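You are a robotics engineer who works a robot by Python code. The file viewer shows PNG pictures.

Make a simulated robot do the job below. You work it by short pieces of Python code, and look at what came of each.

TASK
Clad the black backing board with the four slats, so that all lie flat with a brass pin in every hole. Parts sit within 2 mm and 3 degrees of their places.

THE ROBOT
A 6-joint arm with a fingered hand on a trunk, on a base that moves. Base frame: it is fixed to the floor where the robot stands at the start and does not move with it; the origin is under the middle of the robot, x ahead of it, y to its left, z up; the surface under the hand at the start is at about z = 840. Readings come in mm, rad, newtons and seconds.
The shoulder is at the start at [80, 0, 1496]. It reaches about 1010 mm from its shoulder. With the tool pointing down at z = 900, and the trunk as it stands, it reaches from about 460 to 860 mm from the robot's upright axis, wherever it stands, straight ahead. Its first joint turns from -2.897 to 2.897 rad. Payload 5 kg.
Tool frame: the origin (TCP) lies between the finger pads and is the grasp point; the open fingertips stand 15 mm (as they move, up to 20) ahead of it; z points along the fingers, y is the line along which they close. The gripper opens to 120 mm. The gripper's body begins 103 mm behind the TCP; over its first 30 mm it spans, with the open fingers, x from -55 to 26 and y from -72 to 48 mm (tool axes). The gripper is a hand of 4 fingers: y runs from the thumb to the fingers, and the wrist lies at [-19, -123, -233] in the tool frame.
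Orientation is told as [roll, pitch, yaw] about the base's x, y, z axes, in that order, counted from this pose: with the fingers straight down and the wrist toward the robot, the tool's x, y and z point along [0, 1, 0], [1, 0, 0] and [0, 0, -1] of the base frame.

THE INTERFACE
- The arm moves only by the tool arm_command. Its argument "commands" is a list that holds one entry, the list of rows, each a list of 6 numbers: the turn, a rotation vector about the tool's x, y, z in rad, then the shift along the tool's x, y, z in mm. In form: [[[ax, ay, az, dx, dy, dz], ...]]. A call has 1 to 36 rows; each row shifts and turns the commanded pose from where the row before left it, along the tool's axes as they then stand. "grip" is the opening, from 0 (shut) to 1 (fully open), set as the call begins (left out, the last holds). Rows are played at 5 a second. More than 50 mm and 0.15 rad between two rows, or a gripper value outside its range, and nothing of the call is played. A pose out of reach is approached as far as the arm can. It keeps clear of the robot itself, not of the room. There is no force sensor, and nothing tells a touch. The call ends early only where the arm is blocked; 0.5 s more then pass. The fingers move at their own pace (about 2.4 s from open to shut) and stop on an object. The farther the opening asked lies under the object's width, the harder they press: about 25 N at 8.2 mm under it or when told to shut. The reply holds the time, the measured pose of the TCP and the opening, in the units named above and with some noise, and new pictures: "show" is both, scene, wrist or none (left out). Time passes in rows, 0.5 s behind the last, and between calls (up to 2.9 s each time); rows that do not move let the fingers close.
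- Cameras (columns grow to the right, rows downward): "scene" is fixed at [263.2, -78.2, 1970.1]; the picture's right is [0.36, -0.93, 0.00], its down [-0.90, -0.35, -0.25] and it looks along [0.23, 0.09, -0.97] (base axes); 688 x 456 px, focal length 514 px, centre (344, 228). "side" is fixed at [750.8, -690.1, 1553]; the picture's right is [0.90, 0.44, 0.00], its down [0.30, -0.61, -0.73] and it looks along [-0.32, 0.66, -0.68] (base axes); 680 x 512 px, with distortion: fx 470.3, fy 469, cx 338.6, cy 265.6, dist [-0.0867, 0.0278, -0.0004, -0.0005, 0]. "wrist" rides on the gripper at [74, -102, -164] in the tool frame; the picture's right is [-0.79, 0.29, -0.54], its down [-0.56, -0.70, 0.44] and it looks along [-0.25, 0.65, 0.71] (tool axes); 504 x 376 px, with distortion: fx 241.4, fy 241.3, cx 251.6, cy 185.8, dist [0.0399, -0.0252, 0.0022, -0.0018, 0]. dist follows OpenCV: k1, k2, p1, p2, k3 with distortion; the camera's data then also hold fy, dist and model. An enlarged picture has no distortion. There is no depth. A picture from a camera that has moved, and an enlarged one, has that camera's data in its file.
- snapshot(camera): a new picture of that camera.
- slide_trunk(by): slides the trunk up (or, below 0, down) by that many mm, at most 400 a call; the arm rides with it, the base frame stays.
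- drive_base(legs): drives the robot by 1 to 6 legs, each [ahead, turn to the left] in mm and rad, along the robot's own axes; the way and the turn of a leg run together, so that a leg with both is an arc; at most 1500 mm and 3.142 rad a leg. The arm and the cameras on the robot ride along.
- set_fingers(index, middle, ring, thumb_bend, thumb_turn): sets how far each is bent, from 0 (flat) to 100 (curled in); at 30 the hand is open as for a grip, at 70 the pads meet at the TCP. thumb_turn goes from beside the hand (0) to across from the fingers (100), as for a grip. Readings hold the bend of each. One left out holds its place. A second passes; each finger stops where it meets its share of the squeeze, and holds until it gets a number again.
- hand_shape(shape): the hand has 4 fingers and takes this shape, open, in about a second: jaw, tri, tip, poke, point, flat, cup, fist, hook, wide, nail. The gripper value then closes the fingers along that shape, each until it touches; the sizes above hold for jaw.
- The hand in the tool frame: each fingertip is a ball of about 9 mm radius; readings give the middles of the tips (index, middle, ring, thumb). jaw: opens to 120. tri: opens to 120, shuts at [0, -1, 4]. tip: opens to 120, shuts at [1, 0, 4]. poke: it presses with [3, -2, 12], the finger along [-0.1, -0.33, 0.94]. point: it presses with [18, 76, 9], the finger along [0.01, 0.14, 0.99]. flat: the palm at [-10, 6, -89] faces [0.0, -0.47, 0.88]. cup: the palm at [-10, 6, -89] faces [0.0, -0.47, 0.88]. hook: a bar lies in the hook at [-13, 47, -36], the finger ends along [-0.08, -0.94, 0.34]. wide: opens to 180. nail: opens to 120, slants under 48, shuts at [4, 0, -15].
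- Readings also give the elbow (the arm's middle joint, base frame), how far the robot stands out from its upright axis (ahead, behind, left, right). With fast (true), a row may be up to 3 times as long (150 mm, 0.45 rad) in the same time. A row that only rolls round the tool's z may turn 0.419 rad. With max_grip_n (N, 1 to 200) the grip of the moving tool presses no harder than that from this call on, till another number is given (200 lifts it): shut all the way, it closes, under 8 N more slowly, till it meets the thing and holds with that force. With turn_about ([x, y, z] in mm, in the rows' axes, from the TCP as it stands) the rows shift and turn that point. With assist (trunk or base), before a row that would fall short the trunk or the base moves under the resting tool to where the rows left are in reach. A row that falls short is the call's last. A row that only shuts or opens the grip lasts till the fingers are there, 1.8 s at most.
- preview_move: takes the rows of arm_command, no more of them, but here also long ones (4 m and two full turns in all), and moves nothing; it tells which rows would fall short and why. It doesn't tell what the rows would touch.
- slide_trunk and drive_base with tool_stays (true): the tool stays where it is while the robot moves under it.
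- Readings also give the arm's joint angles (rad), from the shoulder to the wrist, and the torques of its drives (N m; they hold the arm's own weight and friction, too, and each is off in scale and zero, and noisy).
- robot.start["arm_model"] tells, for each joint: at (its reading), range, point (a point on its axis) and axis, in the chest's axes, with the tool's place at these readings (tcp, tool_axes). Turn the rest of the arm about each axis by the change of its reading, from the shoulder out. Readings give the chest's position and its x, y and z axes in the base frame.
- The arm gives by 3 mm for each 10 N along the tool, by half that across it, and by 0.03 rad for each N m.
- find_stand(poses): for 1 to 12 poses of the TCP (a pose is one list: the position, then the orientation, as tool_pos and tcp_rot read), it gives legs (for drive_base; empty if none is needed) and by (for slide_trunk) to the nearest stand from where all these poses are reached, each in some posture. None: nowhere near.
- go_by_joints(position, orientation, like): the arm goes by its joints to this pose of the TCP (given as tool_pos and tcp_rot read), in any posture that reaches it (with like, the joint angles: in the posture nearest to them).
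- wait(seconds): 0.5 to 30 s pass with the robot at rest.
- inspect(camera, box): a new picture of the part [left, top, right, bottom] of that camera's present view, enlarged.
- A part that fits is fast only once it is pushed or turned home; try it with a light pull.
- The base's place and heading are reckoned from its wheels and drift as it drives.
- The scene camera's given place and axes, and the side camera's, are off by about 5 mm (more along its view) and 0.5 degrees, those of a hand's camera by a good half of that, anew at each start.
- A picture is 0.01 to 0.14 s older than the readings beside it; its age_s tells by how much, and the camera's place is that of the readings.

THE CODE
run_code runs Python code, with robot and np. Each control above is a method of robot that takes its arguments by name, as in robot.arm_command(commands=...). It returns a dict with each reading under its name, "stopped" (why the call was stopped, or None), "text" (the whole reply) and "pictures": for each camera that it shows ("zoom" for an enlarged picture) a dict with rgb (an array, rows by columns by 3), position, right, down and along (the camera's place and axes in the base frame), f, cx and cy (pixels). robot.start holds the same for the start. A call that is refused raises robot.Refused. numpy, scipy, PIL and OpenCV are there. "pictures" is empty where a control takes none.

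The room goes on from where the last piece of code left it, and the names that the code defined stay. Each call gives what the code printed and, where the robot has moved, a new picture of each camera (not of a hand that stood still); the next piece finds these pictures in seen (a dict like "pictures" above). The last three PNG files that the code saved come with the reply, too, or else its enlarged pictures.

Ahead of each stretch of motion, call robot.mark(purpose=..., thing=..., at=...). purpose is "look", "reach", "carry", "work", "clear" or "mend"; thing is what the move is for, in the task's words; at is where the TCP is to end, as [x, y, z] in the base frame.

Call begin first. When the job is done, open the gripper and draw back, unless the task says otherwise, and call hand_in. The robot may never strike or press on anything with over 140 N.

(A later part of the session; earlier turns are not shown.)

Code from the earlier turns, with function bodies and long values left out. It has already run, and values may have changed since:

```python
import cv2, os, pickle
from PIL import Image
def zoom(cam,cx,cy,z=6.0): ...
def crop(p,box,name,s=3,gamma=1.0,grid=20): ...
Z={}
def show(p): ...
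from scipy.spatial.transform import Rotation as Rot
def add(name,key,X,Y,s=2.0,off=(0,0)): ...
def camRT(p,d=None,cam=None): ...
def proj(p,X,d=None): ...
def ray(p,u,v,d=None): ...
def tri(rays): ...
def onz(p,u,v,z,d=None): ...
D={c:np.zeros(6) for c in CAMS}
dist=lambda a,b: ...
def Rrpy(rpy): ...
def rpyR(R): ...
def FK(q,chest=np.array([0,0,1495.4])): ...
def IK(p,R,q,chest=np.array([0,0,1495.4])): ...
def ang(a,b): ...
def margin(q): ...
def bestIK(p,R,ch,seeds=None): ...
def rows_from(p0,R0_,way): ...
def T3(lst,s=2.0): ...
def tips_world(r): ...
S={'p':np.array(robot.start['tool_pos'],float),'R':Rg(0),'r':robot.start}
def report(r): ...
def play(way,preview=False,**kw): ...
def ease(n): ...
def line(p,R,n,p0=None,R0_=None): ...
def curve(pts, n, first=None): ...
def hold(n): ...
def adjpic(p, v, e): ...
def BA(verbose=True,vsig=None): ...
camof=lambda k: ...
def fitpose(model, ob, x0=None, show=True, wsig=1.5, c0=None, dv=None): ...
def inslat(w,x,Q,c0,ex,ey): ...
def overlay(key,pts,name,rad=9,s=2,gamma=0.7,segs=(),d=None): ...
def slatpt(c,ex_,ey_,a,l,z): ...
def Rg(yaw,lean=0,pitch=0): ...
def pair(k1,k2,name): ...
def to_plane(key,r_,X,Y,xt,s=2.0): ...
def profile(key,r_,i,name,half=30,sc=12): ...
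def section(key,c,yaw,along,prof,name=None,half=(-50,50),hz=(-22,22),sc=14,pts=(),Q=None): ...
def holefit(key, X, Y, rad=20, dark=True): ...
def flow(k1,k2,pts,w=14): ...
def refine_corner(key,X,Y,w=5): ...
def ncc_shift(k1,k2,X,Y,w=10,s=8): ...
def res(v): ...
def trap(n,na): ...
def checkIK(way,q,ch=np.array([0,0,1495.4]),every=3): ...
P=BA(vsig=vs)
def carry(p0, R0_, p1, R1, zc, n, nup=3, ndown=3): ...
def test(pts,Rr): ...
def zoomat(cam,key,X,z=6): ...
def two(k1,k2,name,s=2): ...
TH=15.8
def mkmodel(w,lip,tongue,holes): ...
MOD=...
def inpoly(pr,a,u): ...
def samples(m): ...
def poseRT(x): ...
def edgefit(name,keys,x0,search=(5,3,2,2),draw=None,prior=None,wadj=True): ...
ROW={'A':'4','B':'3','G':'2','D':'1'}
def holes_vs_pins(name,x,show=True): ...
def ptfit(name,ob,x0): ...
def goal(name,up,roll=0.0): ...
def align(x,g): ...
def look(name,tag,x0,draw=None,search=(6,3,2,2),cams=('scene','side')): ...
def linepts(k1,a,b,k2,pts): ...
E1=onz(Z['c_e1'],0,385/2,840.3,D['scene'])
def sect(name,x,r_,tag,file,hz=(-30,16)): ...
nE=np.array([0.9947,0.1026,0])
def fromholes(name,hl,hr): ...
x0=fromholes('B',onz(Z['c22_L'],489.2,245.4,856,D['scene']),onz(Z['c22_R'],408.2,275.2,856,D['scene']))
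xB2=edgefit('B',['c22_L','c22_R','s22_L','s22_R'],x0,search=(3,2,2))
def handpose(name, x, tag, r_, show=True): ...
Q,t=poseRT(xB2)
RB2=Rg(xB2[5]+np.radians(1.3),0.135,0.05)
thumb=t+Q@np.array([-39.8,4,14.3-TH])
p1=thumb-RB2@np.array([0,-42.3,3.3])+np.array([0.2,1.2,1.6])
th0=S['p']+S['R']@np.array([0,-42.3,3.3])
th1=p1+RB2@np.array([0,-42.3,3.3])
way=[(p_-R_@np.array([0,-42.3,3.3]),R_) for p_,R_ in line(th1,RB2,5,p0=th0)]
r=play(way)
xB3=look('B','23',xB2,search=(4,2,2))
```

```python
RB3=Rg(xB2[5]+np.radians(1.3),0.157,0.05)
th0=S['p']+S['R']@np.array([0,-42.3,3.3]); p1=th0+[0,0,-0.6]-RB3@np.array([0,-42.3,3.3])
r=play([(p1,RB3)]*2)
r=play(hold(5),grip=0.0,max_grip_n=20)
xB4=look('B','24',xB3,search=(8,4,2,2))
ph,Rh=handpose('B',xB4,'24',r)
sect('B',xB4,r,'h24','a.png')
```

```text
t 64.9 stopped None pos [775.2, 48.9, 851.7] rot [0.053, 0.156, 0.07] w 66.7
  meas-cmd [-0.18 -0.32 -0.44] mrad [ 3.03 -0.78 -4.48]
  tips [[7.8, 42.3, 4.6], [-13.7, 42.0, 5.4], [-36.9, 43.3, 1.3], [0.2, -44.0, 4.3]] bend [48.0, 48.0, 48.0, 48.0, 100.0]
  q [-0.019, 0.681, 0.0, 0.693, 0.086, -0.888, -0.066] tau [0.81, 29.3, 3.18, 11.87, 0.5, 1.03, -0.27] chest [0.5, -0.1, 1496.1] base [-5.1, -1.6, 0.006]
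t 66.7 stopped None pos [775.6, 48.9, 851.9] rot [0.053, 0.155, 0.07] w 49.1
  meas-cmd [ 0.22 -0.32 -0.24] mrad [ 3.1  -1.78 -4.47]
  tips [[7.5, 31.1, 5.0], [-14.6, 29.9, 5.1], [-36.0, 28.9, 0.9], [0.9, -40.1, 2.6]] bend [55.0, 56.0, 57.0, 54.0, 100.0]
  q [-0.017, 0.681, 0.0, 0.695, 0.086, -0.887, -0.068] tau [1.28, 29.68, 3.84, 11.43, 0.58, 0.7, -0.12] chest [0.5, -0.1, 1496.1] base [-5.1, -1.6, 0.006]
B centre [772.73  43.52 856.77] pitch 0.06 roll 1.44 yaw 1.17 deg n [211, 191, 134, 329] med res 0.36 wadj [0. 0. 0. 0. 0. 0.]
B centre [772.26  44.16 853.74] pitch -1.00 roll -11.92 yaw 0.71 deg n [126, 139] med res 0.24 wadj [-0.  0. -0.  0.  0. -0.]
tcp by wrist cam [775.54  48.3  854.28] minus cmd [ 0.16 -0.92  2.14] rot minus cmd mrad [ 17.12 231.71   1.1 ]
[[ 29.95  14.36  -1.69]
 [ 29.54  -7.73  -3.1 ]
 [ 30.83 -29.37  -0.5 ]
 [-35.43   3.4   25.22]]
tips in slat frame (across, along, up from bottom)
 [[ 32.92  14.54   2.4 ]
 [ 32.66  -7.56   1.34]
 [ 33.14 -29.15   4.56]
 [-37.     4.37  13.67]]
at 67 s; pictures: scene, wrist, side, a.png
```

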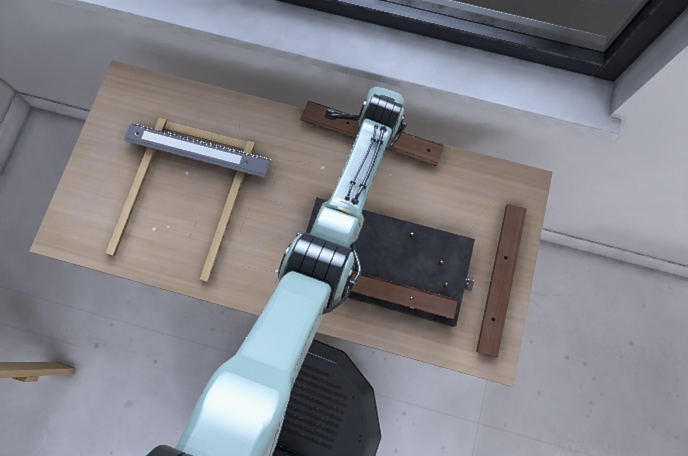

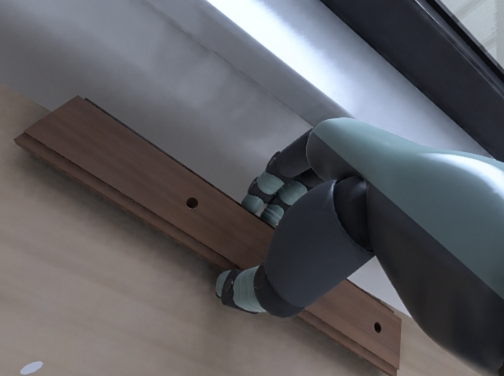

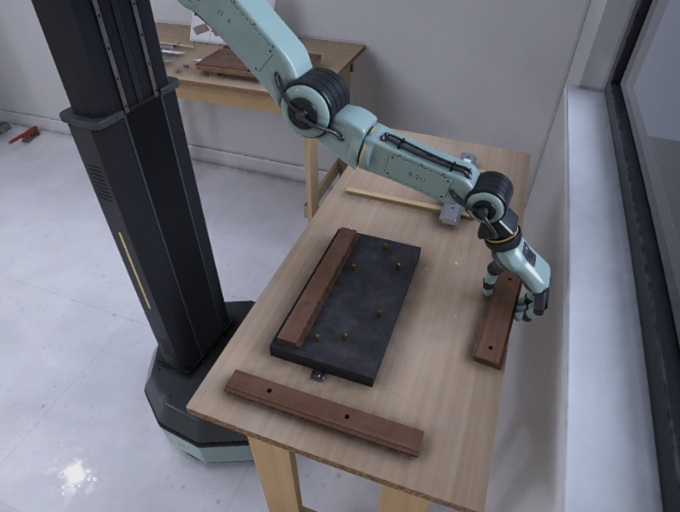

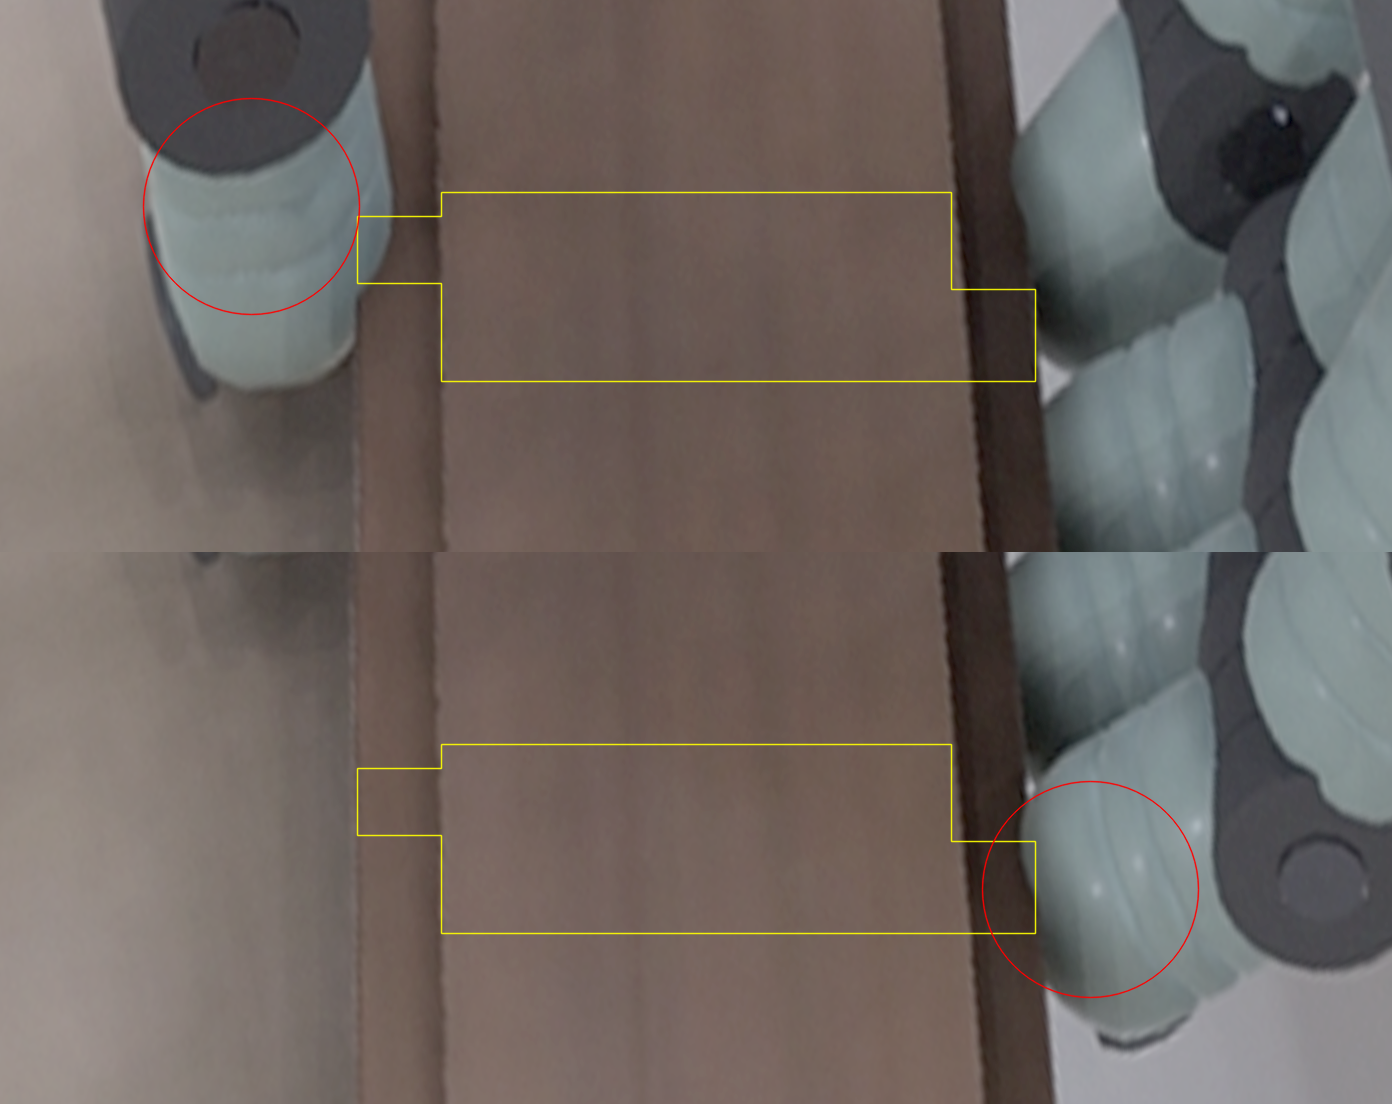

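```python
robot.mark(purpose='carry',thing='second slat (wide, brown)',at=[474.0,-87.0,892.0])
r=play(line(S['p']+[0,0,18],S['R'],4))
x0=xB4.copy(); x0[2]+=18
xB5=look('B','25',x0,search=(8,4,2,2),draw='b.png')
sect('B',xB5,r,'h25','a.png')
```

```text
t 67.8 stopped None pos [776.5, 50.7, 869.4] rot [0.055, 0.157, 0.067] w 48.2
  meas-cmd [ 1.12  1.48 -0.74] mrad [ 4.93  0.35 -7.79]
  tips [[7.5, 31.1, 5.0], [-14.6, 29.9, 5.1], [-36.0, 28.9, 0.9], [-0.8, -40.0, 3.0]] bend [55.0, 56.0, 57.0, 54.0, 100.0]
  q [-0.019, 0.658, 0.0, 0.792, 0.08, -0.962, -0.058] tau [1.58, 30.61, 3.6, 12.44, 0.56, 1.1, -0.16] chest [0.7, 0.1, 1496.1] base [-5.1, -1.6, 0.006]
B centre [772.64  44.35 874.45] pitch -0.37 roll 1.47 yaw 1.54 deg n [205, 206, 147, 346] med res 0.37 wadj [0. 0. 0. 0. 0. 0.]
tips in slat frame (across, along, up from bottom)
 [[ 34.05  15.3    2.33]
 [ 33.58  -6.79   1.06]
 [ 33.86 -28.41   4.07]
 [-35.84   4.01  13.1 ]]
at 68 s; pictures: scene, wrist, side, b.png, a.png
```

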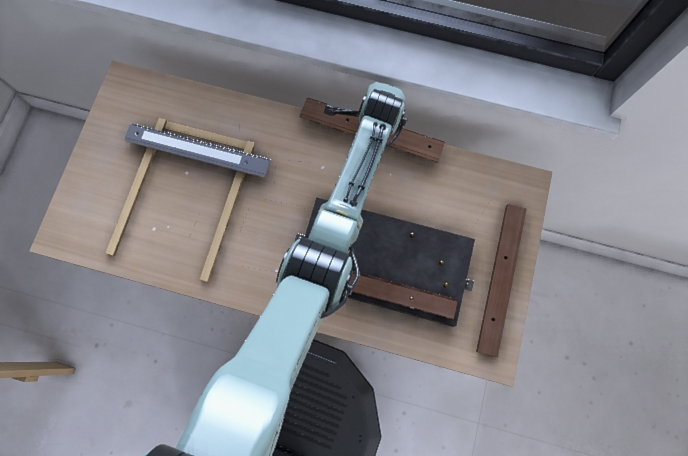

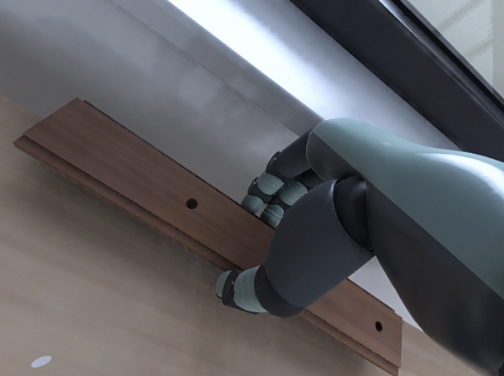

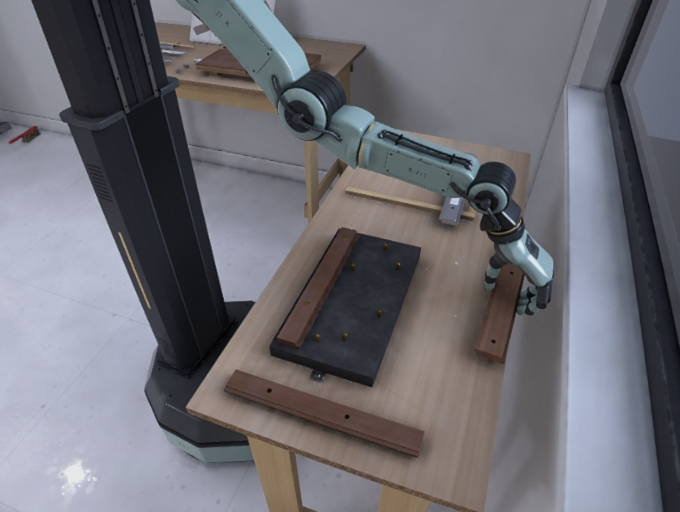

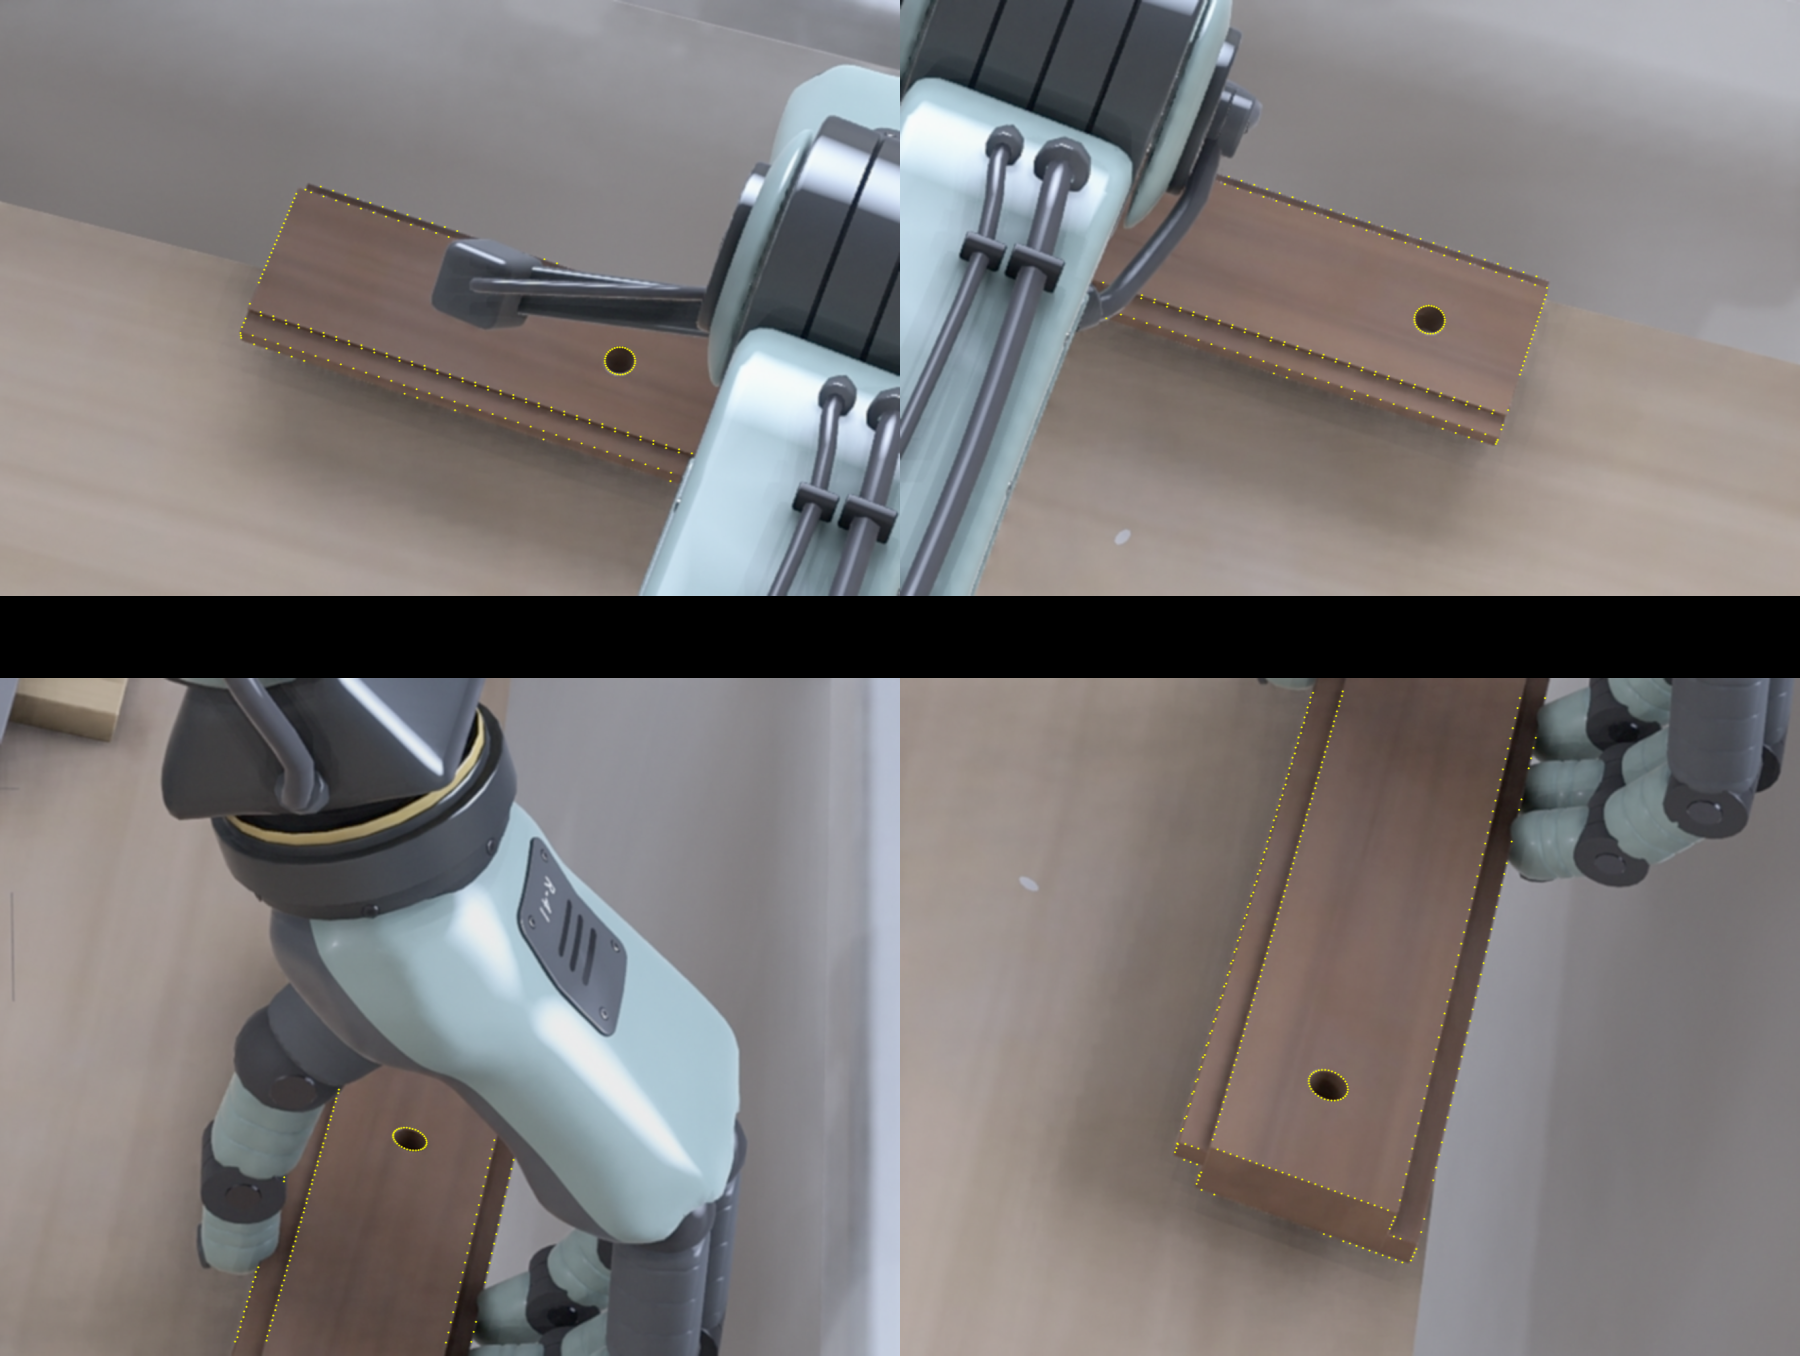

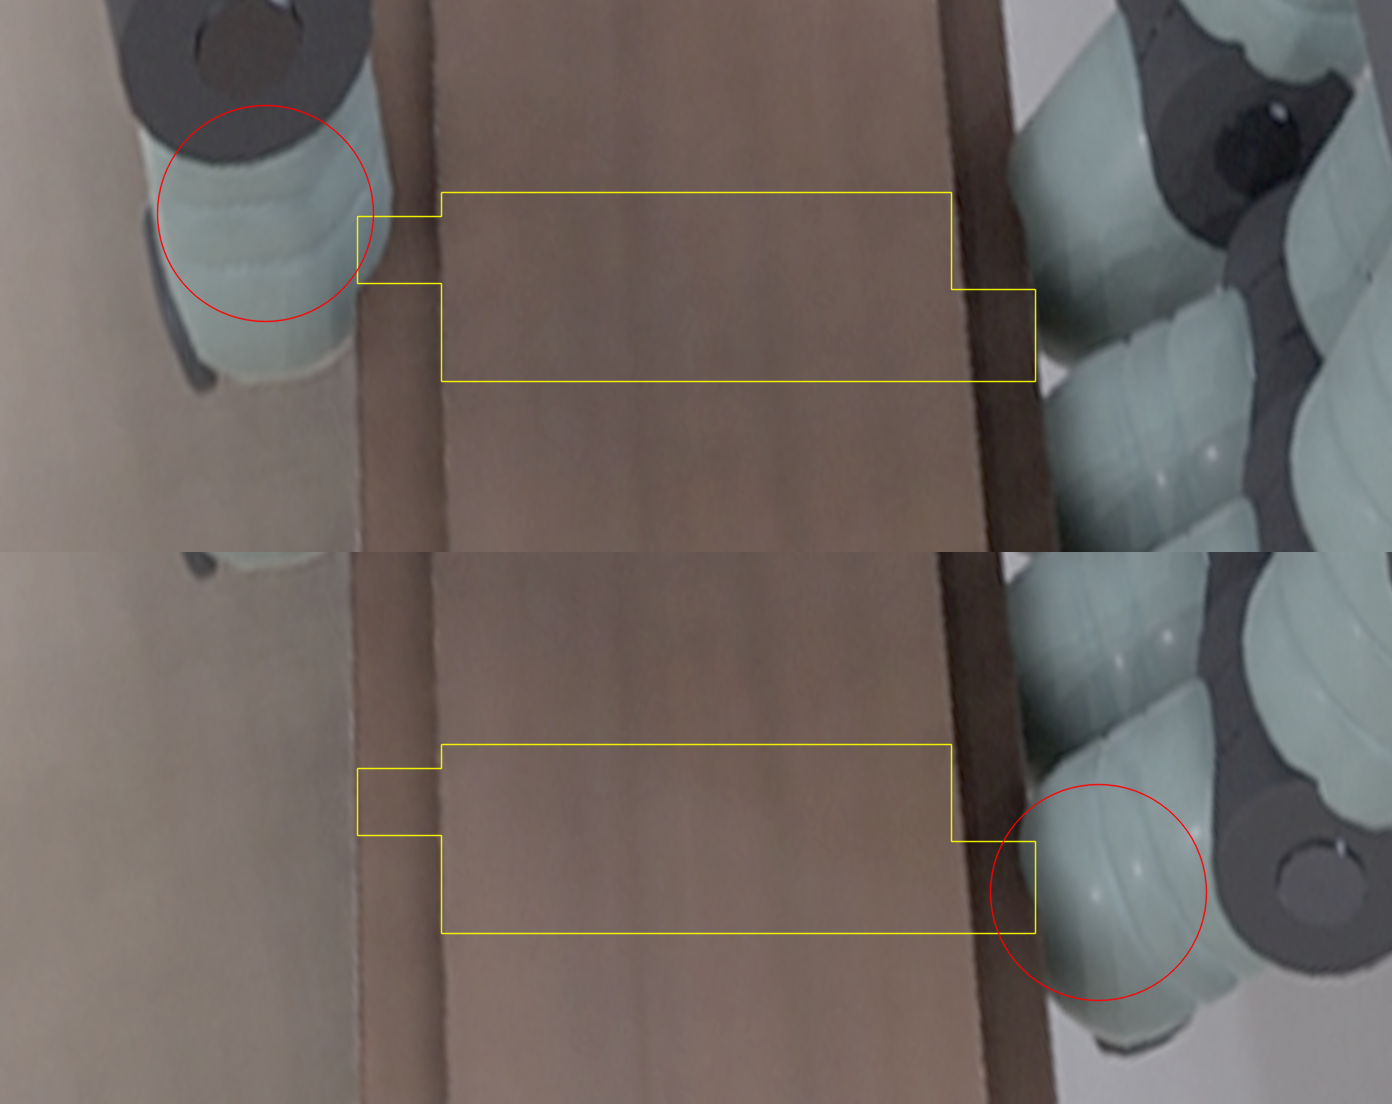

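```python
print(S); print(MOD); print(ROW); print(TH); print(xB5)
print({k:np.round(v,1) for k,v in P.items()})
for roll in (0.06,-0.06):
    print(roll, goal('B',5,roll))
print(holes_vs_pins('B',xB5))
```

```text
{'p': array([775.38,  49.22, 870.14]), 'R': array([[-0.07,  0.98, -0.16],
       [ 1.  ,  0.07,  0.04],
       [ 0.05, -0.16, -0.99]]), 'r': {'stopped': None, 'text': "t: 67.8\ntool_pos: [776.5, 50.7, 869.4]\ntcp_rot: [0.055, 0.157, 0.067]\ngripper_width: 48.2\nshape: jaw\nbend: [55.0, 56.0, 57.0, 54.0, 100.0]\nfingertips: [[7.5, 31.1, 5.0], [-14.6, 29.9, 5.1], [-36.0, 28.9, 0.9], [-0.8, -40.0, 3.0]]\njoint angles: [-0.019, 0.658, 0.0, 0.792, 0.08, -0.962, -0.058]\njoint torques: [1.58, 30.61, 3.6, 12.44, 0.56, 1.1, -0.16]\nelbow: [358.6, 4.3, 1196.9]\njoints allow a turn about the tool's z of: [0.873, -0.524]\ntrunk travel left (down, up): [-775.0, 65.0]\nrobot x, y, heading: [-5.1, -1.6, 0.006]\nstands out: [857.0, 296.0, 338.0, 338.0]\nchest position: [0.7, 0.1, 1496.1]\nchest axes: [[1.0, 0.0, -0.0003], [0.0, 1.0, 0.0], [0.0003, 0.0, 1.0]]", 't': 67.8, 'tool_pos': [776.5, 50.7, 869.4], 'tcp_rot': [0.055, 0.157, 0.067], 'gripper_width': 48.2, 'shape': 'jaw', 'bend': [55.0, 56.0, 57.0, 54.0, 100.0], 'fingertips': [[7.5, 31.1, 5.0], [-14.6, 29.9, 5.1], [-36.0, 28.9, 0.9], [-0.8, -40.0, 3.0]], 'joint angles': [-0.019, 0.658, 0.0, 0.792, 0.08, -0.962, -0.058], 'joint torques': [1.58, 30.61, 3.6, 12.44, 0.56, 1.1, -0.16], 'elbow': [358.6, 4.3, 1196.9], "joints allow a turn about the tool's z of": [0.873, -0.524], 'trunk travel left (down, up)': [-775.0, 65.0], 'robot x, y, heading': [-5.1, -1.6, 0.006], 'stands out': [857.0, 296.0, 338.0, 338.0], 'chest position': [0.7, 0.1, 1496.1], 'chest axes': [[1.0, 0.0, -0.0003], [0.0, 1.0, 0.0], [0.0003, 0.0, 1.0]], 'pictures':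 {}}}
{'A': {'prof': array([[-17.73,   0.  ],
       [ 17.73,   0.  ],
       [ 17.73,  -8.1 ],
       [ 24.73,  -8.1 ],
       [ 24.73, -15.8 ],
       [-17.73, -15.8 ]]), 'holes': (135, -75), 'w': np.float64(35.4512548029336)}, 'B': {'prof': array([[-21.25,   0.  ],
       [ 21.25,   0.  ],
       [ 21.25,  -8.1 ],
       [ 28.25,  -8.1 ],
       [ 28.25, -15.8 ],
       [-21.25, -15.8 ],
       [-21.25,  -7.6 ],
       [-28.25,  -7.6 ],
       [-28.25,  -2.05],
       [-21.25,  -2.05]]), 'holes': (60, -140), 'w': 42.5}, 'G': {'prof': array([[-16.1 ,   0.  ],
       [ 16.1 ,   0.  ],
       [ 16.1 ,  -8.1 ],
       [ 23.1 ,  -8.1 ],
       [ 23.1 , -15.8 ],
       [-16.1 , -15.8 ],
       [-16.1 ,  -7.6 ],
       [-23.1 ,  -7.6 ],
       [-23.1 ,  -2.05],
       [-16.1 ,  -2.05]]), 'holes': (145, -120), 'w': 32.2}, 'D': {'prof': array([[-18.35,   0.  ],
       [ 18.35,   0.  ],
       [ 18.35, -15.8 ],
       [-18.35, -15.8 ],
       [-18.35,  -7.6 ],
       [-25.35,  -7.6 ],
       [-25.35,  -2.05],
       [-18.35,  -2.05]]), 'holes': (95, -45), 'w': 36.7}}
{'A': '4', 'B': '3', 'G': '2', 'D': '1'}
15.8
[772.64  44.35 874.45  -0.01   0.03   0.03]
{'bc_FL': array([570.7, 102.1, 869.9]), 'bc_NL': array([375.9,  82.1, 869.9]), 'bc_FR': array([ 607.7, -259.6,  870.1]), 'bb_NR': array([ 413. , -279.7,  840.5]), 'p1L': array([548.8,  12.6, 886.2]), 'p2L': array([501.4,  58.1, 886.2]), 'p3L': array([464.7, -31.2, 886.2]), 'p4L': array([410.1,  38.8, 886.2]), 'p1R': array([ 563.3, -126.7,  886.2]), 'p2R': array([ 528.4, -205.8,  886.2]), 'p3R': array([ 485.2, -230.4,  886.1]), 'p4R': array([ 431.6, -170.5,  886.2]), 't_spot1': array([597.3,  72. , 840.4]), 't_spot2': array([593.8,  52.8, 840.4]), 't_scr': array([ 718.7, -270.5,  840.4]), 'A_h1': array([670.7, 479.9, 856. ]), 'A_h2':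 array([708.5, 272.9, 856. ]), 'A_c1': array([671.1, 576.1, 856. ]), 'A_c2': array([636.2, 569.8, 855.9]), 'A_c3': array([732.1, 242. , 856. ]), 'A_c4': array([697.3, 235.2, 855.9]), 'A_t1': array([629.5, 568.7, 847.5]), 'A_b1': array([690.6, 234.2, 840.6]), 'A_b2': array([732.4, 242.1, 840.5]), 'G_h1': array([564.9, 547.8, 868.1]), 'G_h2': array([591.9, 283.9, 868.1]), 'G_w1': array([576. , 534.8, 868.4]), 'G_w2': array([556.5, 532.8, 868.4]), 'G_w3': array([600.4, 299.1, 868.4]), 'G_w4': array([580.8, 296.8, 868.4]), 'G_c3': array([613.3, 235.8, 868.1]), 'G_l': array([574. , 231. , 866.1]), 'G_t': array([620.1, 236.6, 860.1]), 'B_h1': array([677.7,  91.1, 856.1]), 'B_c1': array([682.3, 202.9, 855.9]), 'B_c2': array([640.2, 196.4, 855.9]), 'B_l': array([633.4, 195.7, 853.8]), 'B_t': array([689. , 204.1, 847.6]), 'D_h1': array([ 596.2, -338.1,  856. ]), 'D_h2': array([ 456.6, -352.2,  856. ]), 'D_c1': array([ 718.4, -307.1,  855.9]), 'D_c2': array([ 722.2, -343.8,  856. ]), 'D_l1': array([ 723. , -350.8,  854. ]), 'D_c3': array([ 380.5, -341.5,  856. ]), 'D_c4': array([ 384.3, -378.1,  856. ]), 'D_l2': array([ 384.8, -385. ,  854.1]), 'r_2': array([623.6, 527.2, 851.8]), 'B_h2': array([ 707.8, -107. ,  856. ]), 'B_c3': array([ 733.3, -133.2,  855.9]), 'B_c4': array([ 691.2, -139.6,  855.8]), 't_x': array([385.7, 118.6, 840.4]), 't_e1': array([368.5, 204.5, 840.5]), 't_e2': array([418.3, 119.8, 840.4]), 't_e3': array([388. , 107.9, 840.4]), 't_e4': array([502.2, 241.7, 840.4]), 'R_h1': array([454.5, 313.2, 869.1]), 'R_h2': array([431. , 522.2, 868.2]), 'R_c1': array([447.5, 217.1, 869.2]), 'R_c2': array([482.8, 221.1, 869.2]), 'R_t1': array([489.3, 221.6, 860.7]), 'R_c3': array([409.4, 554.6, 868.4]), 'R_c4': array([444.8, 558.6, 868.1]), 'A9_h1': array([671.6, 478.4, 855.9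]), 'A9_h2': array([704.3, 270.6, 856. ]), 'A9_c1': array([674.4, 574.7, 855.9]), 'A9_c3': array([727.3, 239.1, 855.9]), 'A4_h1': array([664.4, 479.4, 856. ]), 'A4_h2': array([706.2, 273.5, 856. ]), 'A4_c1': array([663. , 575.8, 855.9])}
0.06 [471.81 -90.94 906.93   0.     0.06   0.1 ]
-0.06 [469.92 -91.13 906.93   0.    -0.06   0.1 ]
 hole L bottom minus pin top: across 318.13 along 103.48 up -27.91
 hole R bottom minus pin top: across 303.06 along 104.30 up -26.56
[[305.9  135.44 -27.91]
 [290.82 134.71 -26.56]]
at 68 s; pictures: none, as the robot has not moved
```

```python
for c in ('scene','side'):
    p=robot.snapshot(camera=c)['pictures'][c]
    Image.fromarray(cv2.resize(p['rgb'],None,fx=2,fy=2,interpolation=cv2.INTER_CUBIC)).save(c+'.png')
```

```text
at 68 s; pictures: scene.png, side.png
```

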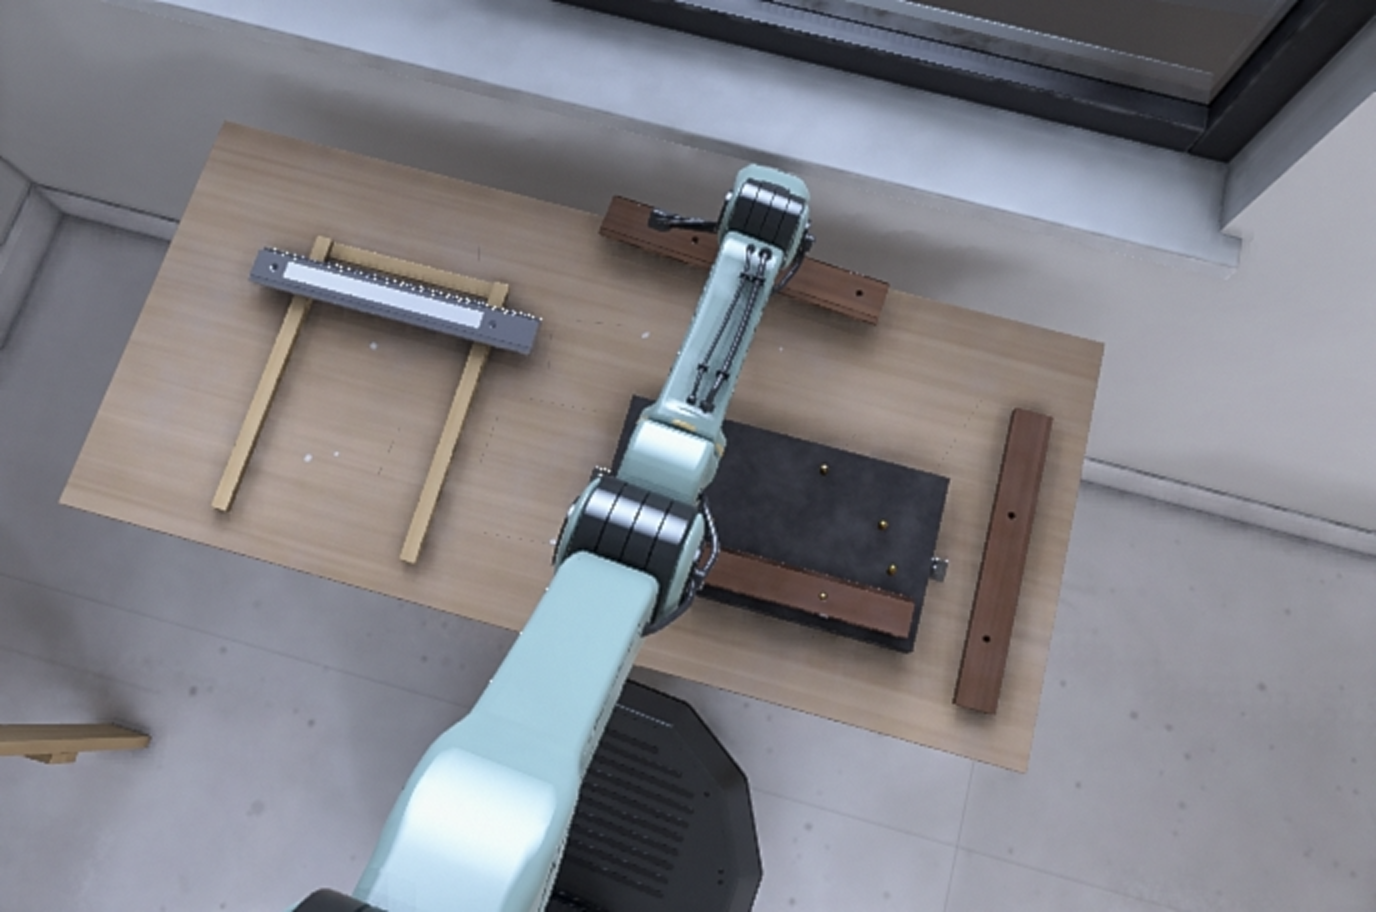

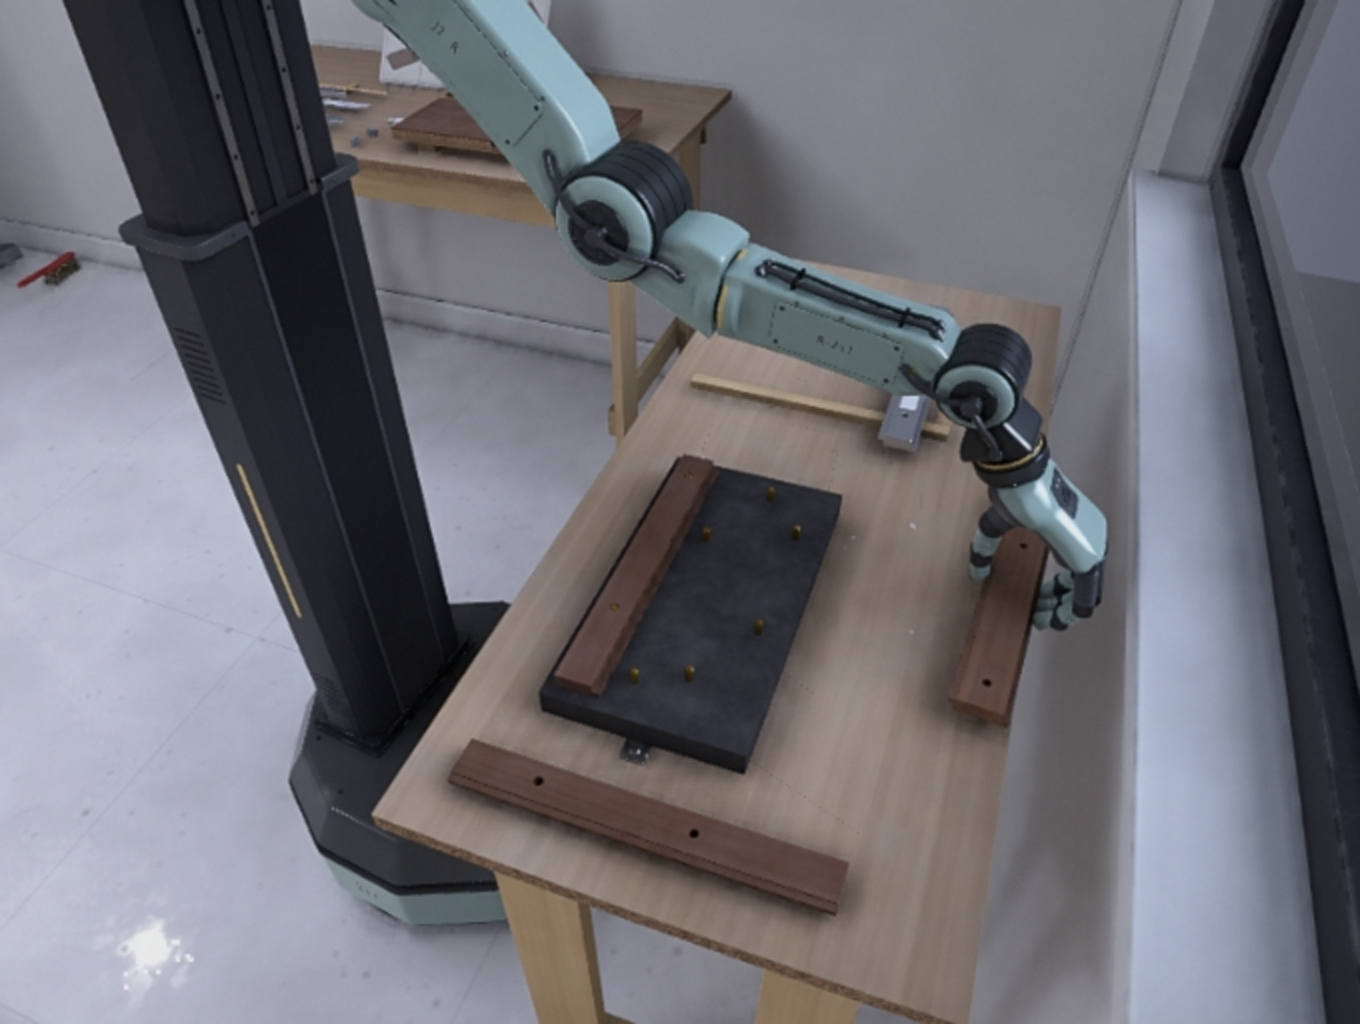

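```python
gB=goal('B',5,0.07)
pH,RH=align(xB5,gB)
print(pH,rpyR(RH))
way=carry(S['p'],S['R'],pH,RH,921,13,nup=2,ndown=2)
# let the travel start while rising
for p,R_ in way: print(p)
checkIK(way,S['r']['joint angles'])
play(way,preview=True)
```

```text
[474.14 -85.85 902.51] [0.06 0.2  0.15]
[775.38  49.22 878.91]
[775.38  49.22 895.57]
[769.77  46.71 912.24]
[756.15  40.6  921.  ]
[734.52  30.9  921.  ]
[704.88  17.61 921.  ]
[672.83   3.24 921.  ]
[640.78 -11.13 921.  ]
[608.74 -25.5  921.  ]
[576.69 -39.87 921.  ]
[544.64 -54.24 921.  ]
[515.   -67.53 921.  ]
[493.37 -77.23 921.  ]
[479.75 -83.33 917.81]
[474.14 -85.85 911.76]
[474.14 -85.85 905.7 ]
[474.14 -85.85 902.51]
0 [775.38  49.22 878.91] [-0.02  0.65  0.    0.83  0.08 -1.   -0.06] 0.0
3 [756.15  40.6  921.  ] [-0.01  0.57  0.    1.1   0.08 -1.19 -0.07] 0.0
6 [672.83   3.24 921.  ] [ 0.07  0.35  0.    1.46  0.12 -1.35 -0.15] 0.0
9 [576.69 -39.87 921.  ] [ 0.19  0.14  0.    1.75  0.18 -1.47 -0.27] 0.0
12 [493.37 -77.23 921.  ] [ 0.34 -0.01  0.    1.95  0.24 -1.55 -0.42] 0.0
15 [474.14 -85.85 905.7 ] [ 0.38 -0.06  0.    1.95  0.26 -1.52 -0.47] 0.0
16 [474.14 -85.85 902.51] [ 0.38 -0.06  0.    1.94  0.26 -1.51 -0.47] 0.0
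17 rows, max 0.009317825665003733 35.120964097915014
every row is in reach
fingertips at the last pose, as now bent (base frame): [[501.0, -73.0, 892.0], [504.0, -95.0, 890.0], [506.0, -117.0, 893.0], [434.0, -92.0, 907.0]]
at 68 s; pictures: scene, wrist, side
```

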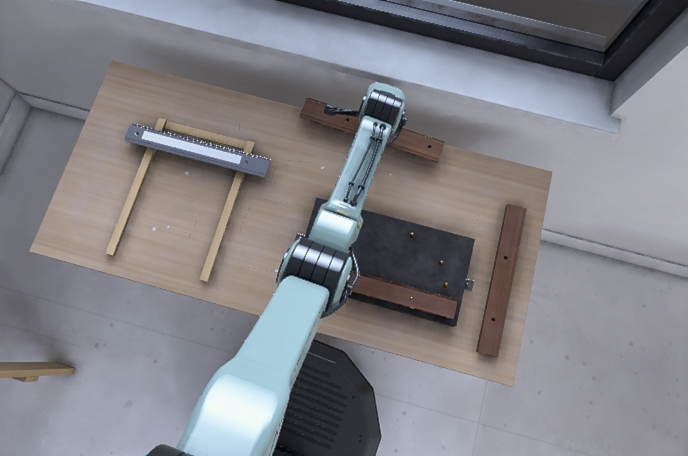

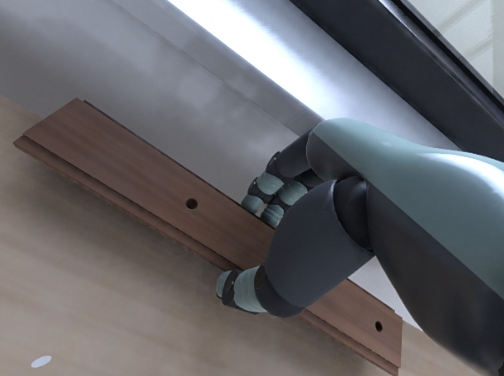

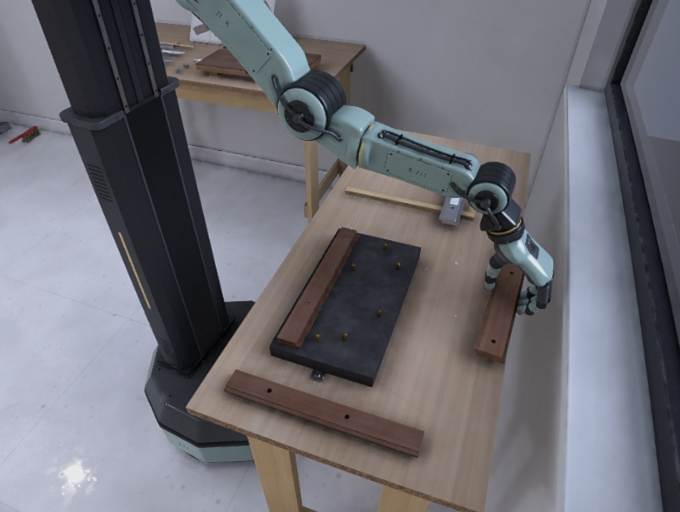

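```python
robot.mark(purpose='carry',thing='second slat (wide, brown)',at=[float(v) for v in np.round(pH-[0,0,9],0)])
rB6=play(way)
```

```text
t 71.6 stopped None pos [473.6, -85.4, 903.0] rot [0.061, 0.203, 0.147] w 48.4
  meas-cmd [-0.54  0.45  0.49] mrad [ 1.88  2.38 -4.31]
  tips [[7.5, 31.1, 5.0], [-14.6, 29.9, 5.1], [-36.0, 28.9, 0.9], [-0.8, -40.0, 3.0]] bend [55.0, 56.0, 57.0, 54.0, 100.0]
  q [0.379, -0.061, 0.0, 1.941, 0.26, -1.517, -0.466] tau [1.58, 12.32, 2.94, 11.38, 1.08, 0.73, -0.24] chest [0.3, -0.0, 1496.1] base [-5.1, -1.6, 0.006]
at 72 s; pictures: scene, wrist, side
```

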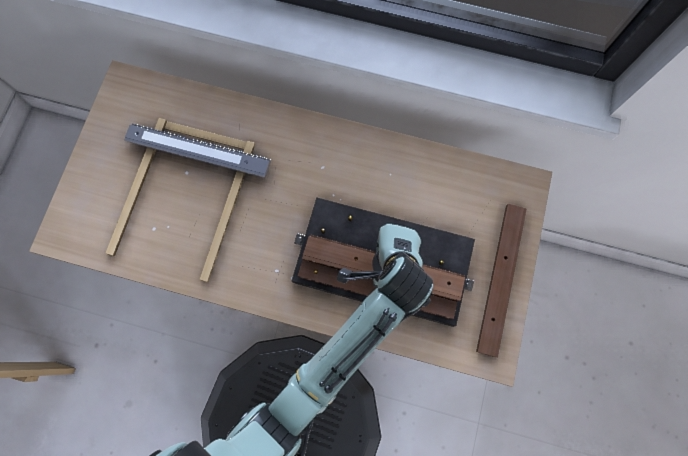

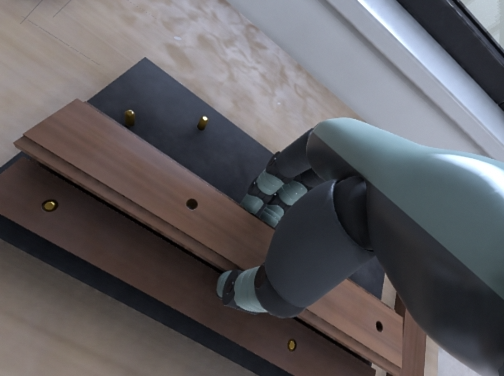

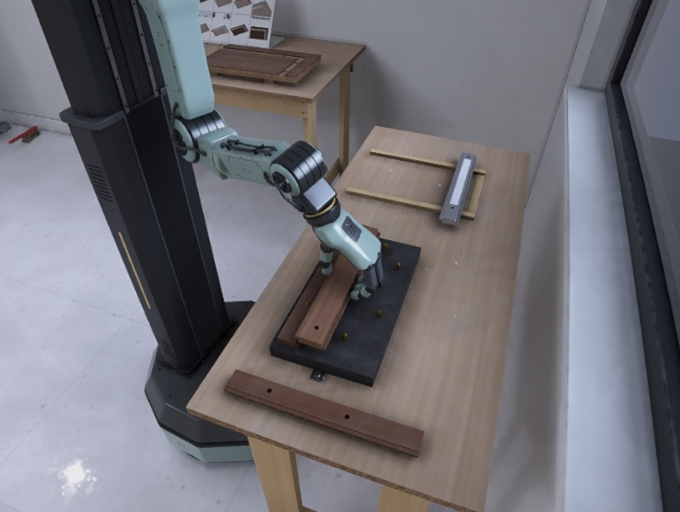

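```python
xB6=look('B','B6',gB,draw='a.png')
holes_vs_pins('B',xB6)
```

```text
B centre [470.97 -92.08 907.  ] pitch -0.27 roll 5.04 yaw 5.90 deg n [254, 178, 109, 345] med res 0.37 wadj [0. 0. 0. 0. 0. 0.]
 hole L bottom minus pin top: across -1.44 along -1.25 up 4.79
 hole R bottom minus pin top: across -1.28 along -1.00 up 5.80
at 72 s; pictures: a.png
```

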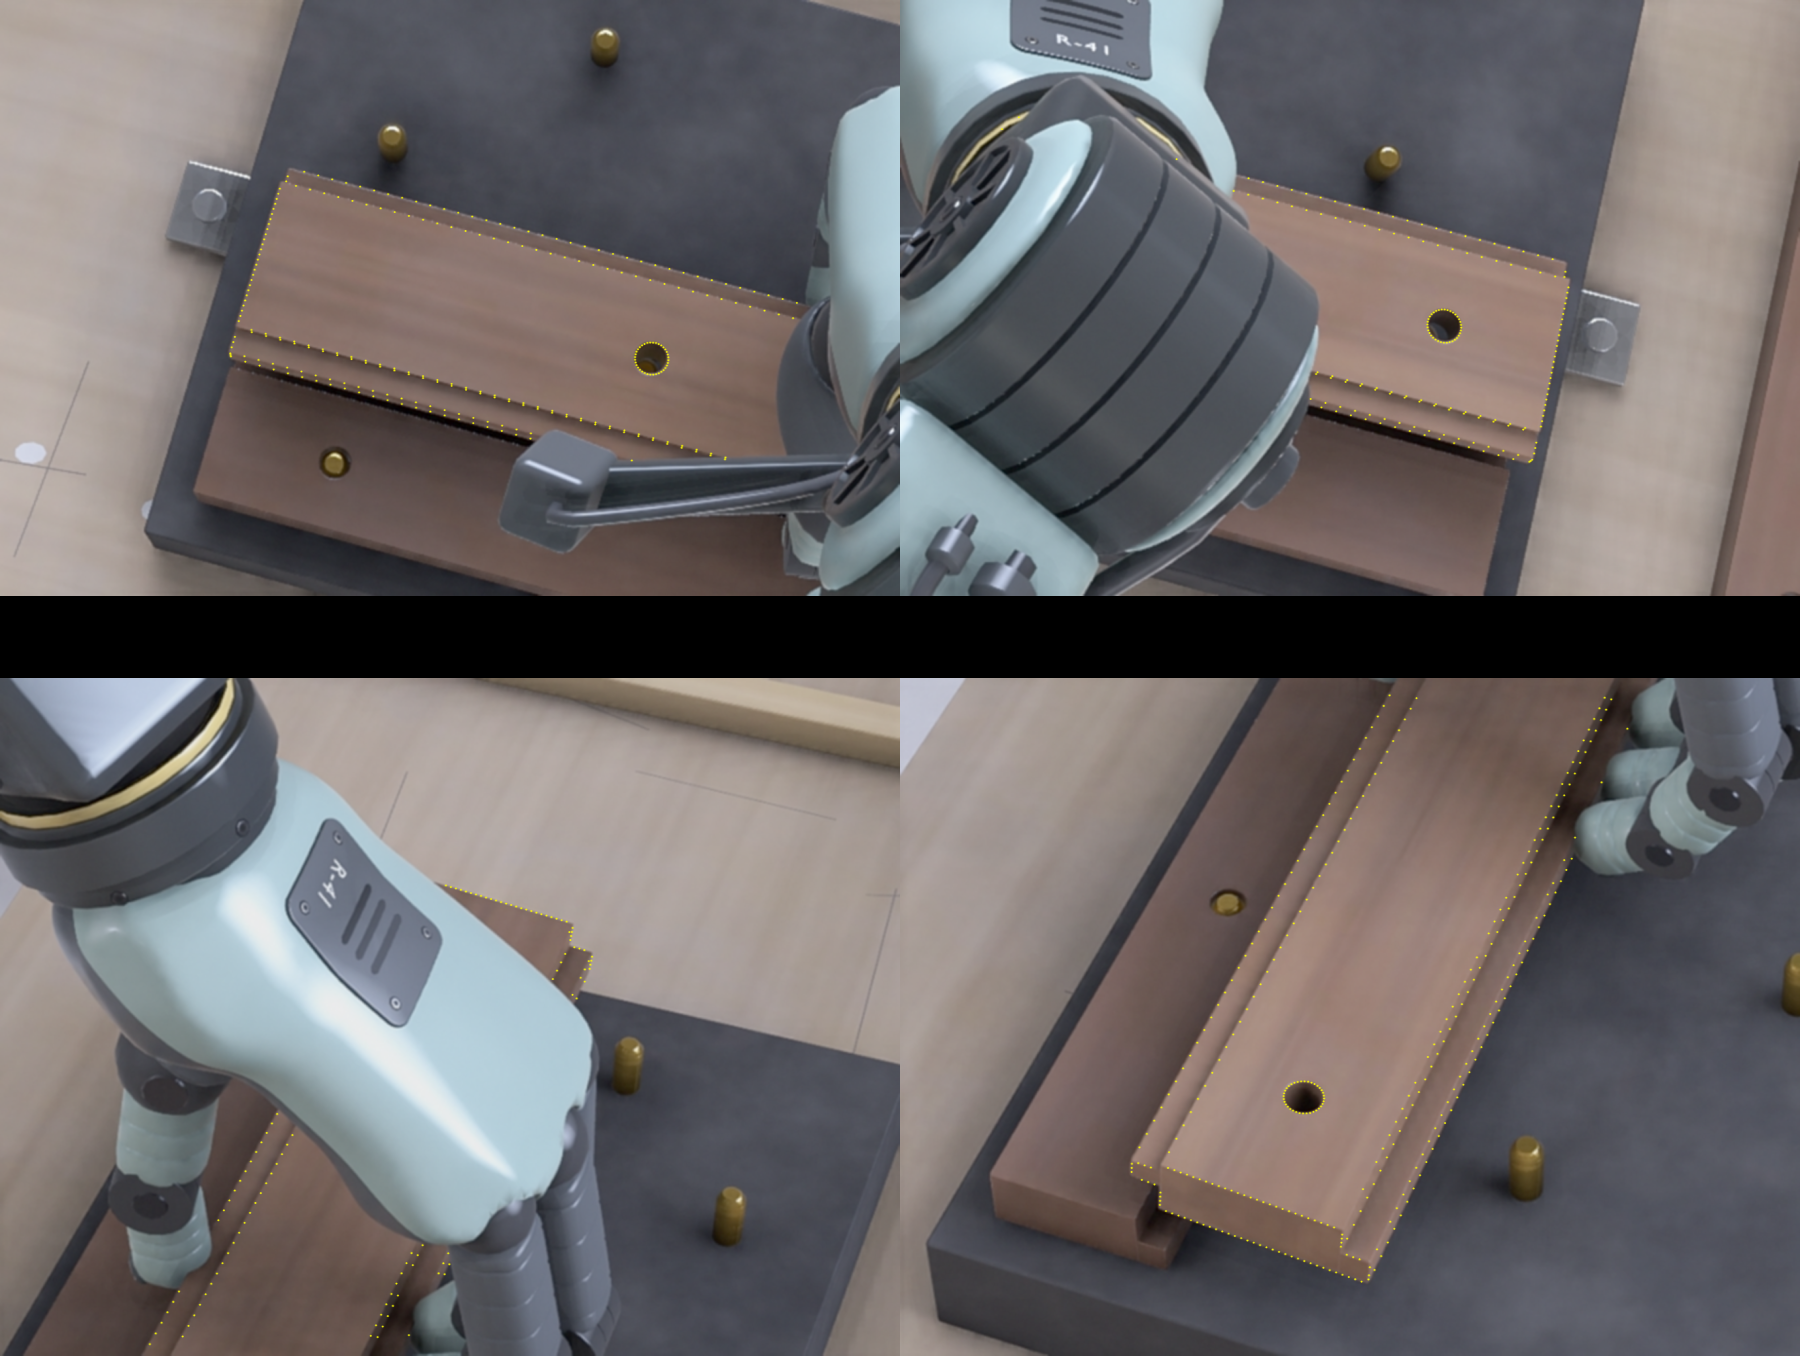

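```python
gB=goal('B',1.2,0.085)
p1,R1=align(xB6,gB); print(p1-S['p'])
rB7=play(line(p1,R1,2)+[(p1,R1)])
xB7=look('B','B7',gB)
holes_vs_pins('B',xB7)
```

```text
[ 1.25  1.2  -3.86]
t 72.3 stopped None pos [474.3, -84.0, 897.3] rot [0.061, 0.203, 0.147] w 48.4
  meas-cmd [-1.09  0.65 -1.35] mrad [-3.12  4.87 -3.52]
  tips [[7.5, 31.1, 5.0], [-14.6, 29.9, 5.1], [-36.0, 28.9, 0.9], [-0.8, -40.0, 3.0]] bend [55.0, 56.0, 57.0, 54.0, 100.0]
  q [0.375, -0.059, 0.0, 1.927, 0.26, -1.503, -0.466] tau [1.88, 12.1, 3.3, 12.56, 1.01, 0.77, -0.09] chest [0.5, -0.1, 1496.1] base [-5.1, -1.6, 0.006]
B centre [472.41 -91.6  903.15] pitch -0.30 roll 5.05 yaw 5.89 deg n [252, 179, 107, 345] med res 0.36 wadj [0. 0. 0. 0. 0. 0.]
 hole L bottom minus pin top: across 0.05 along -0.93 up 0.91
 hole R bottom minus pin top: across 0.17 along -0.68 up 2.02
at 72 s; pictures: scene, wrist, side, 229_zoom.png, 230_zoom.png, 231_zoom.png
```

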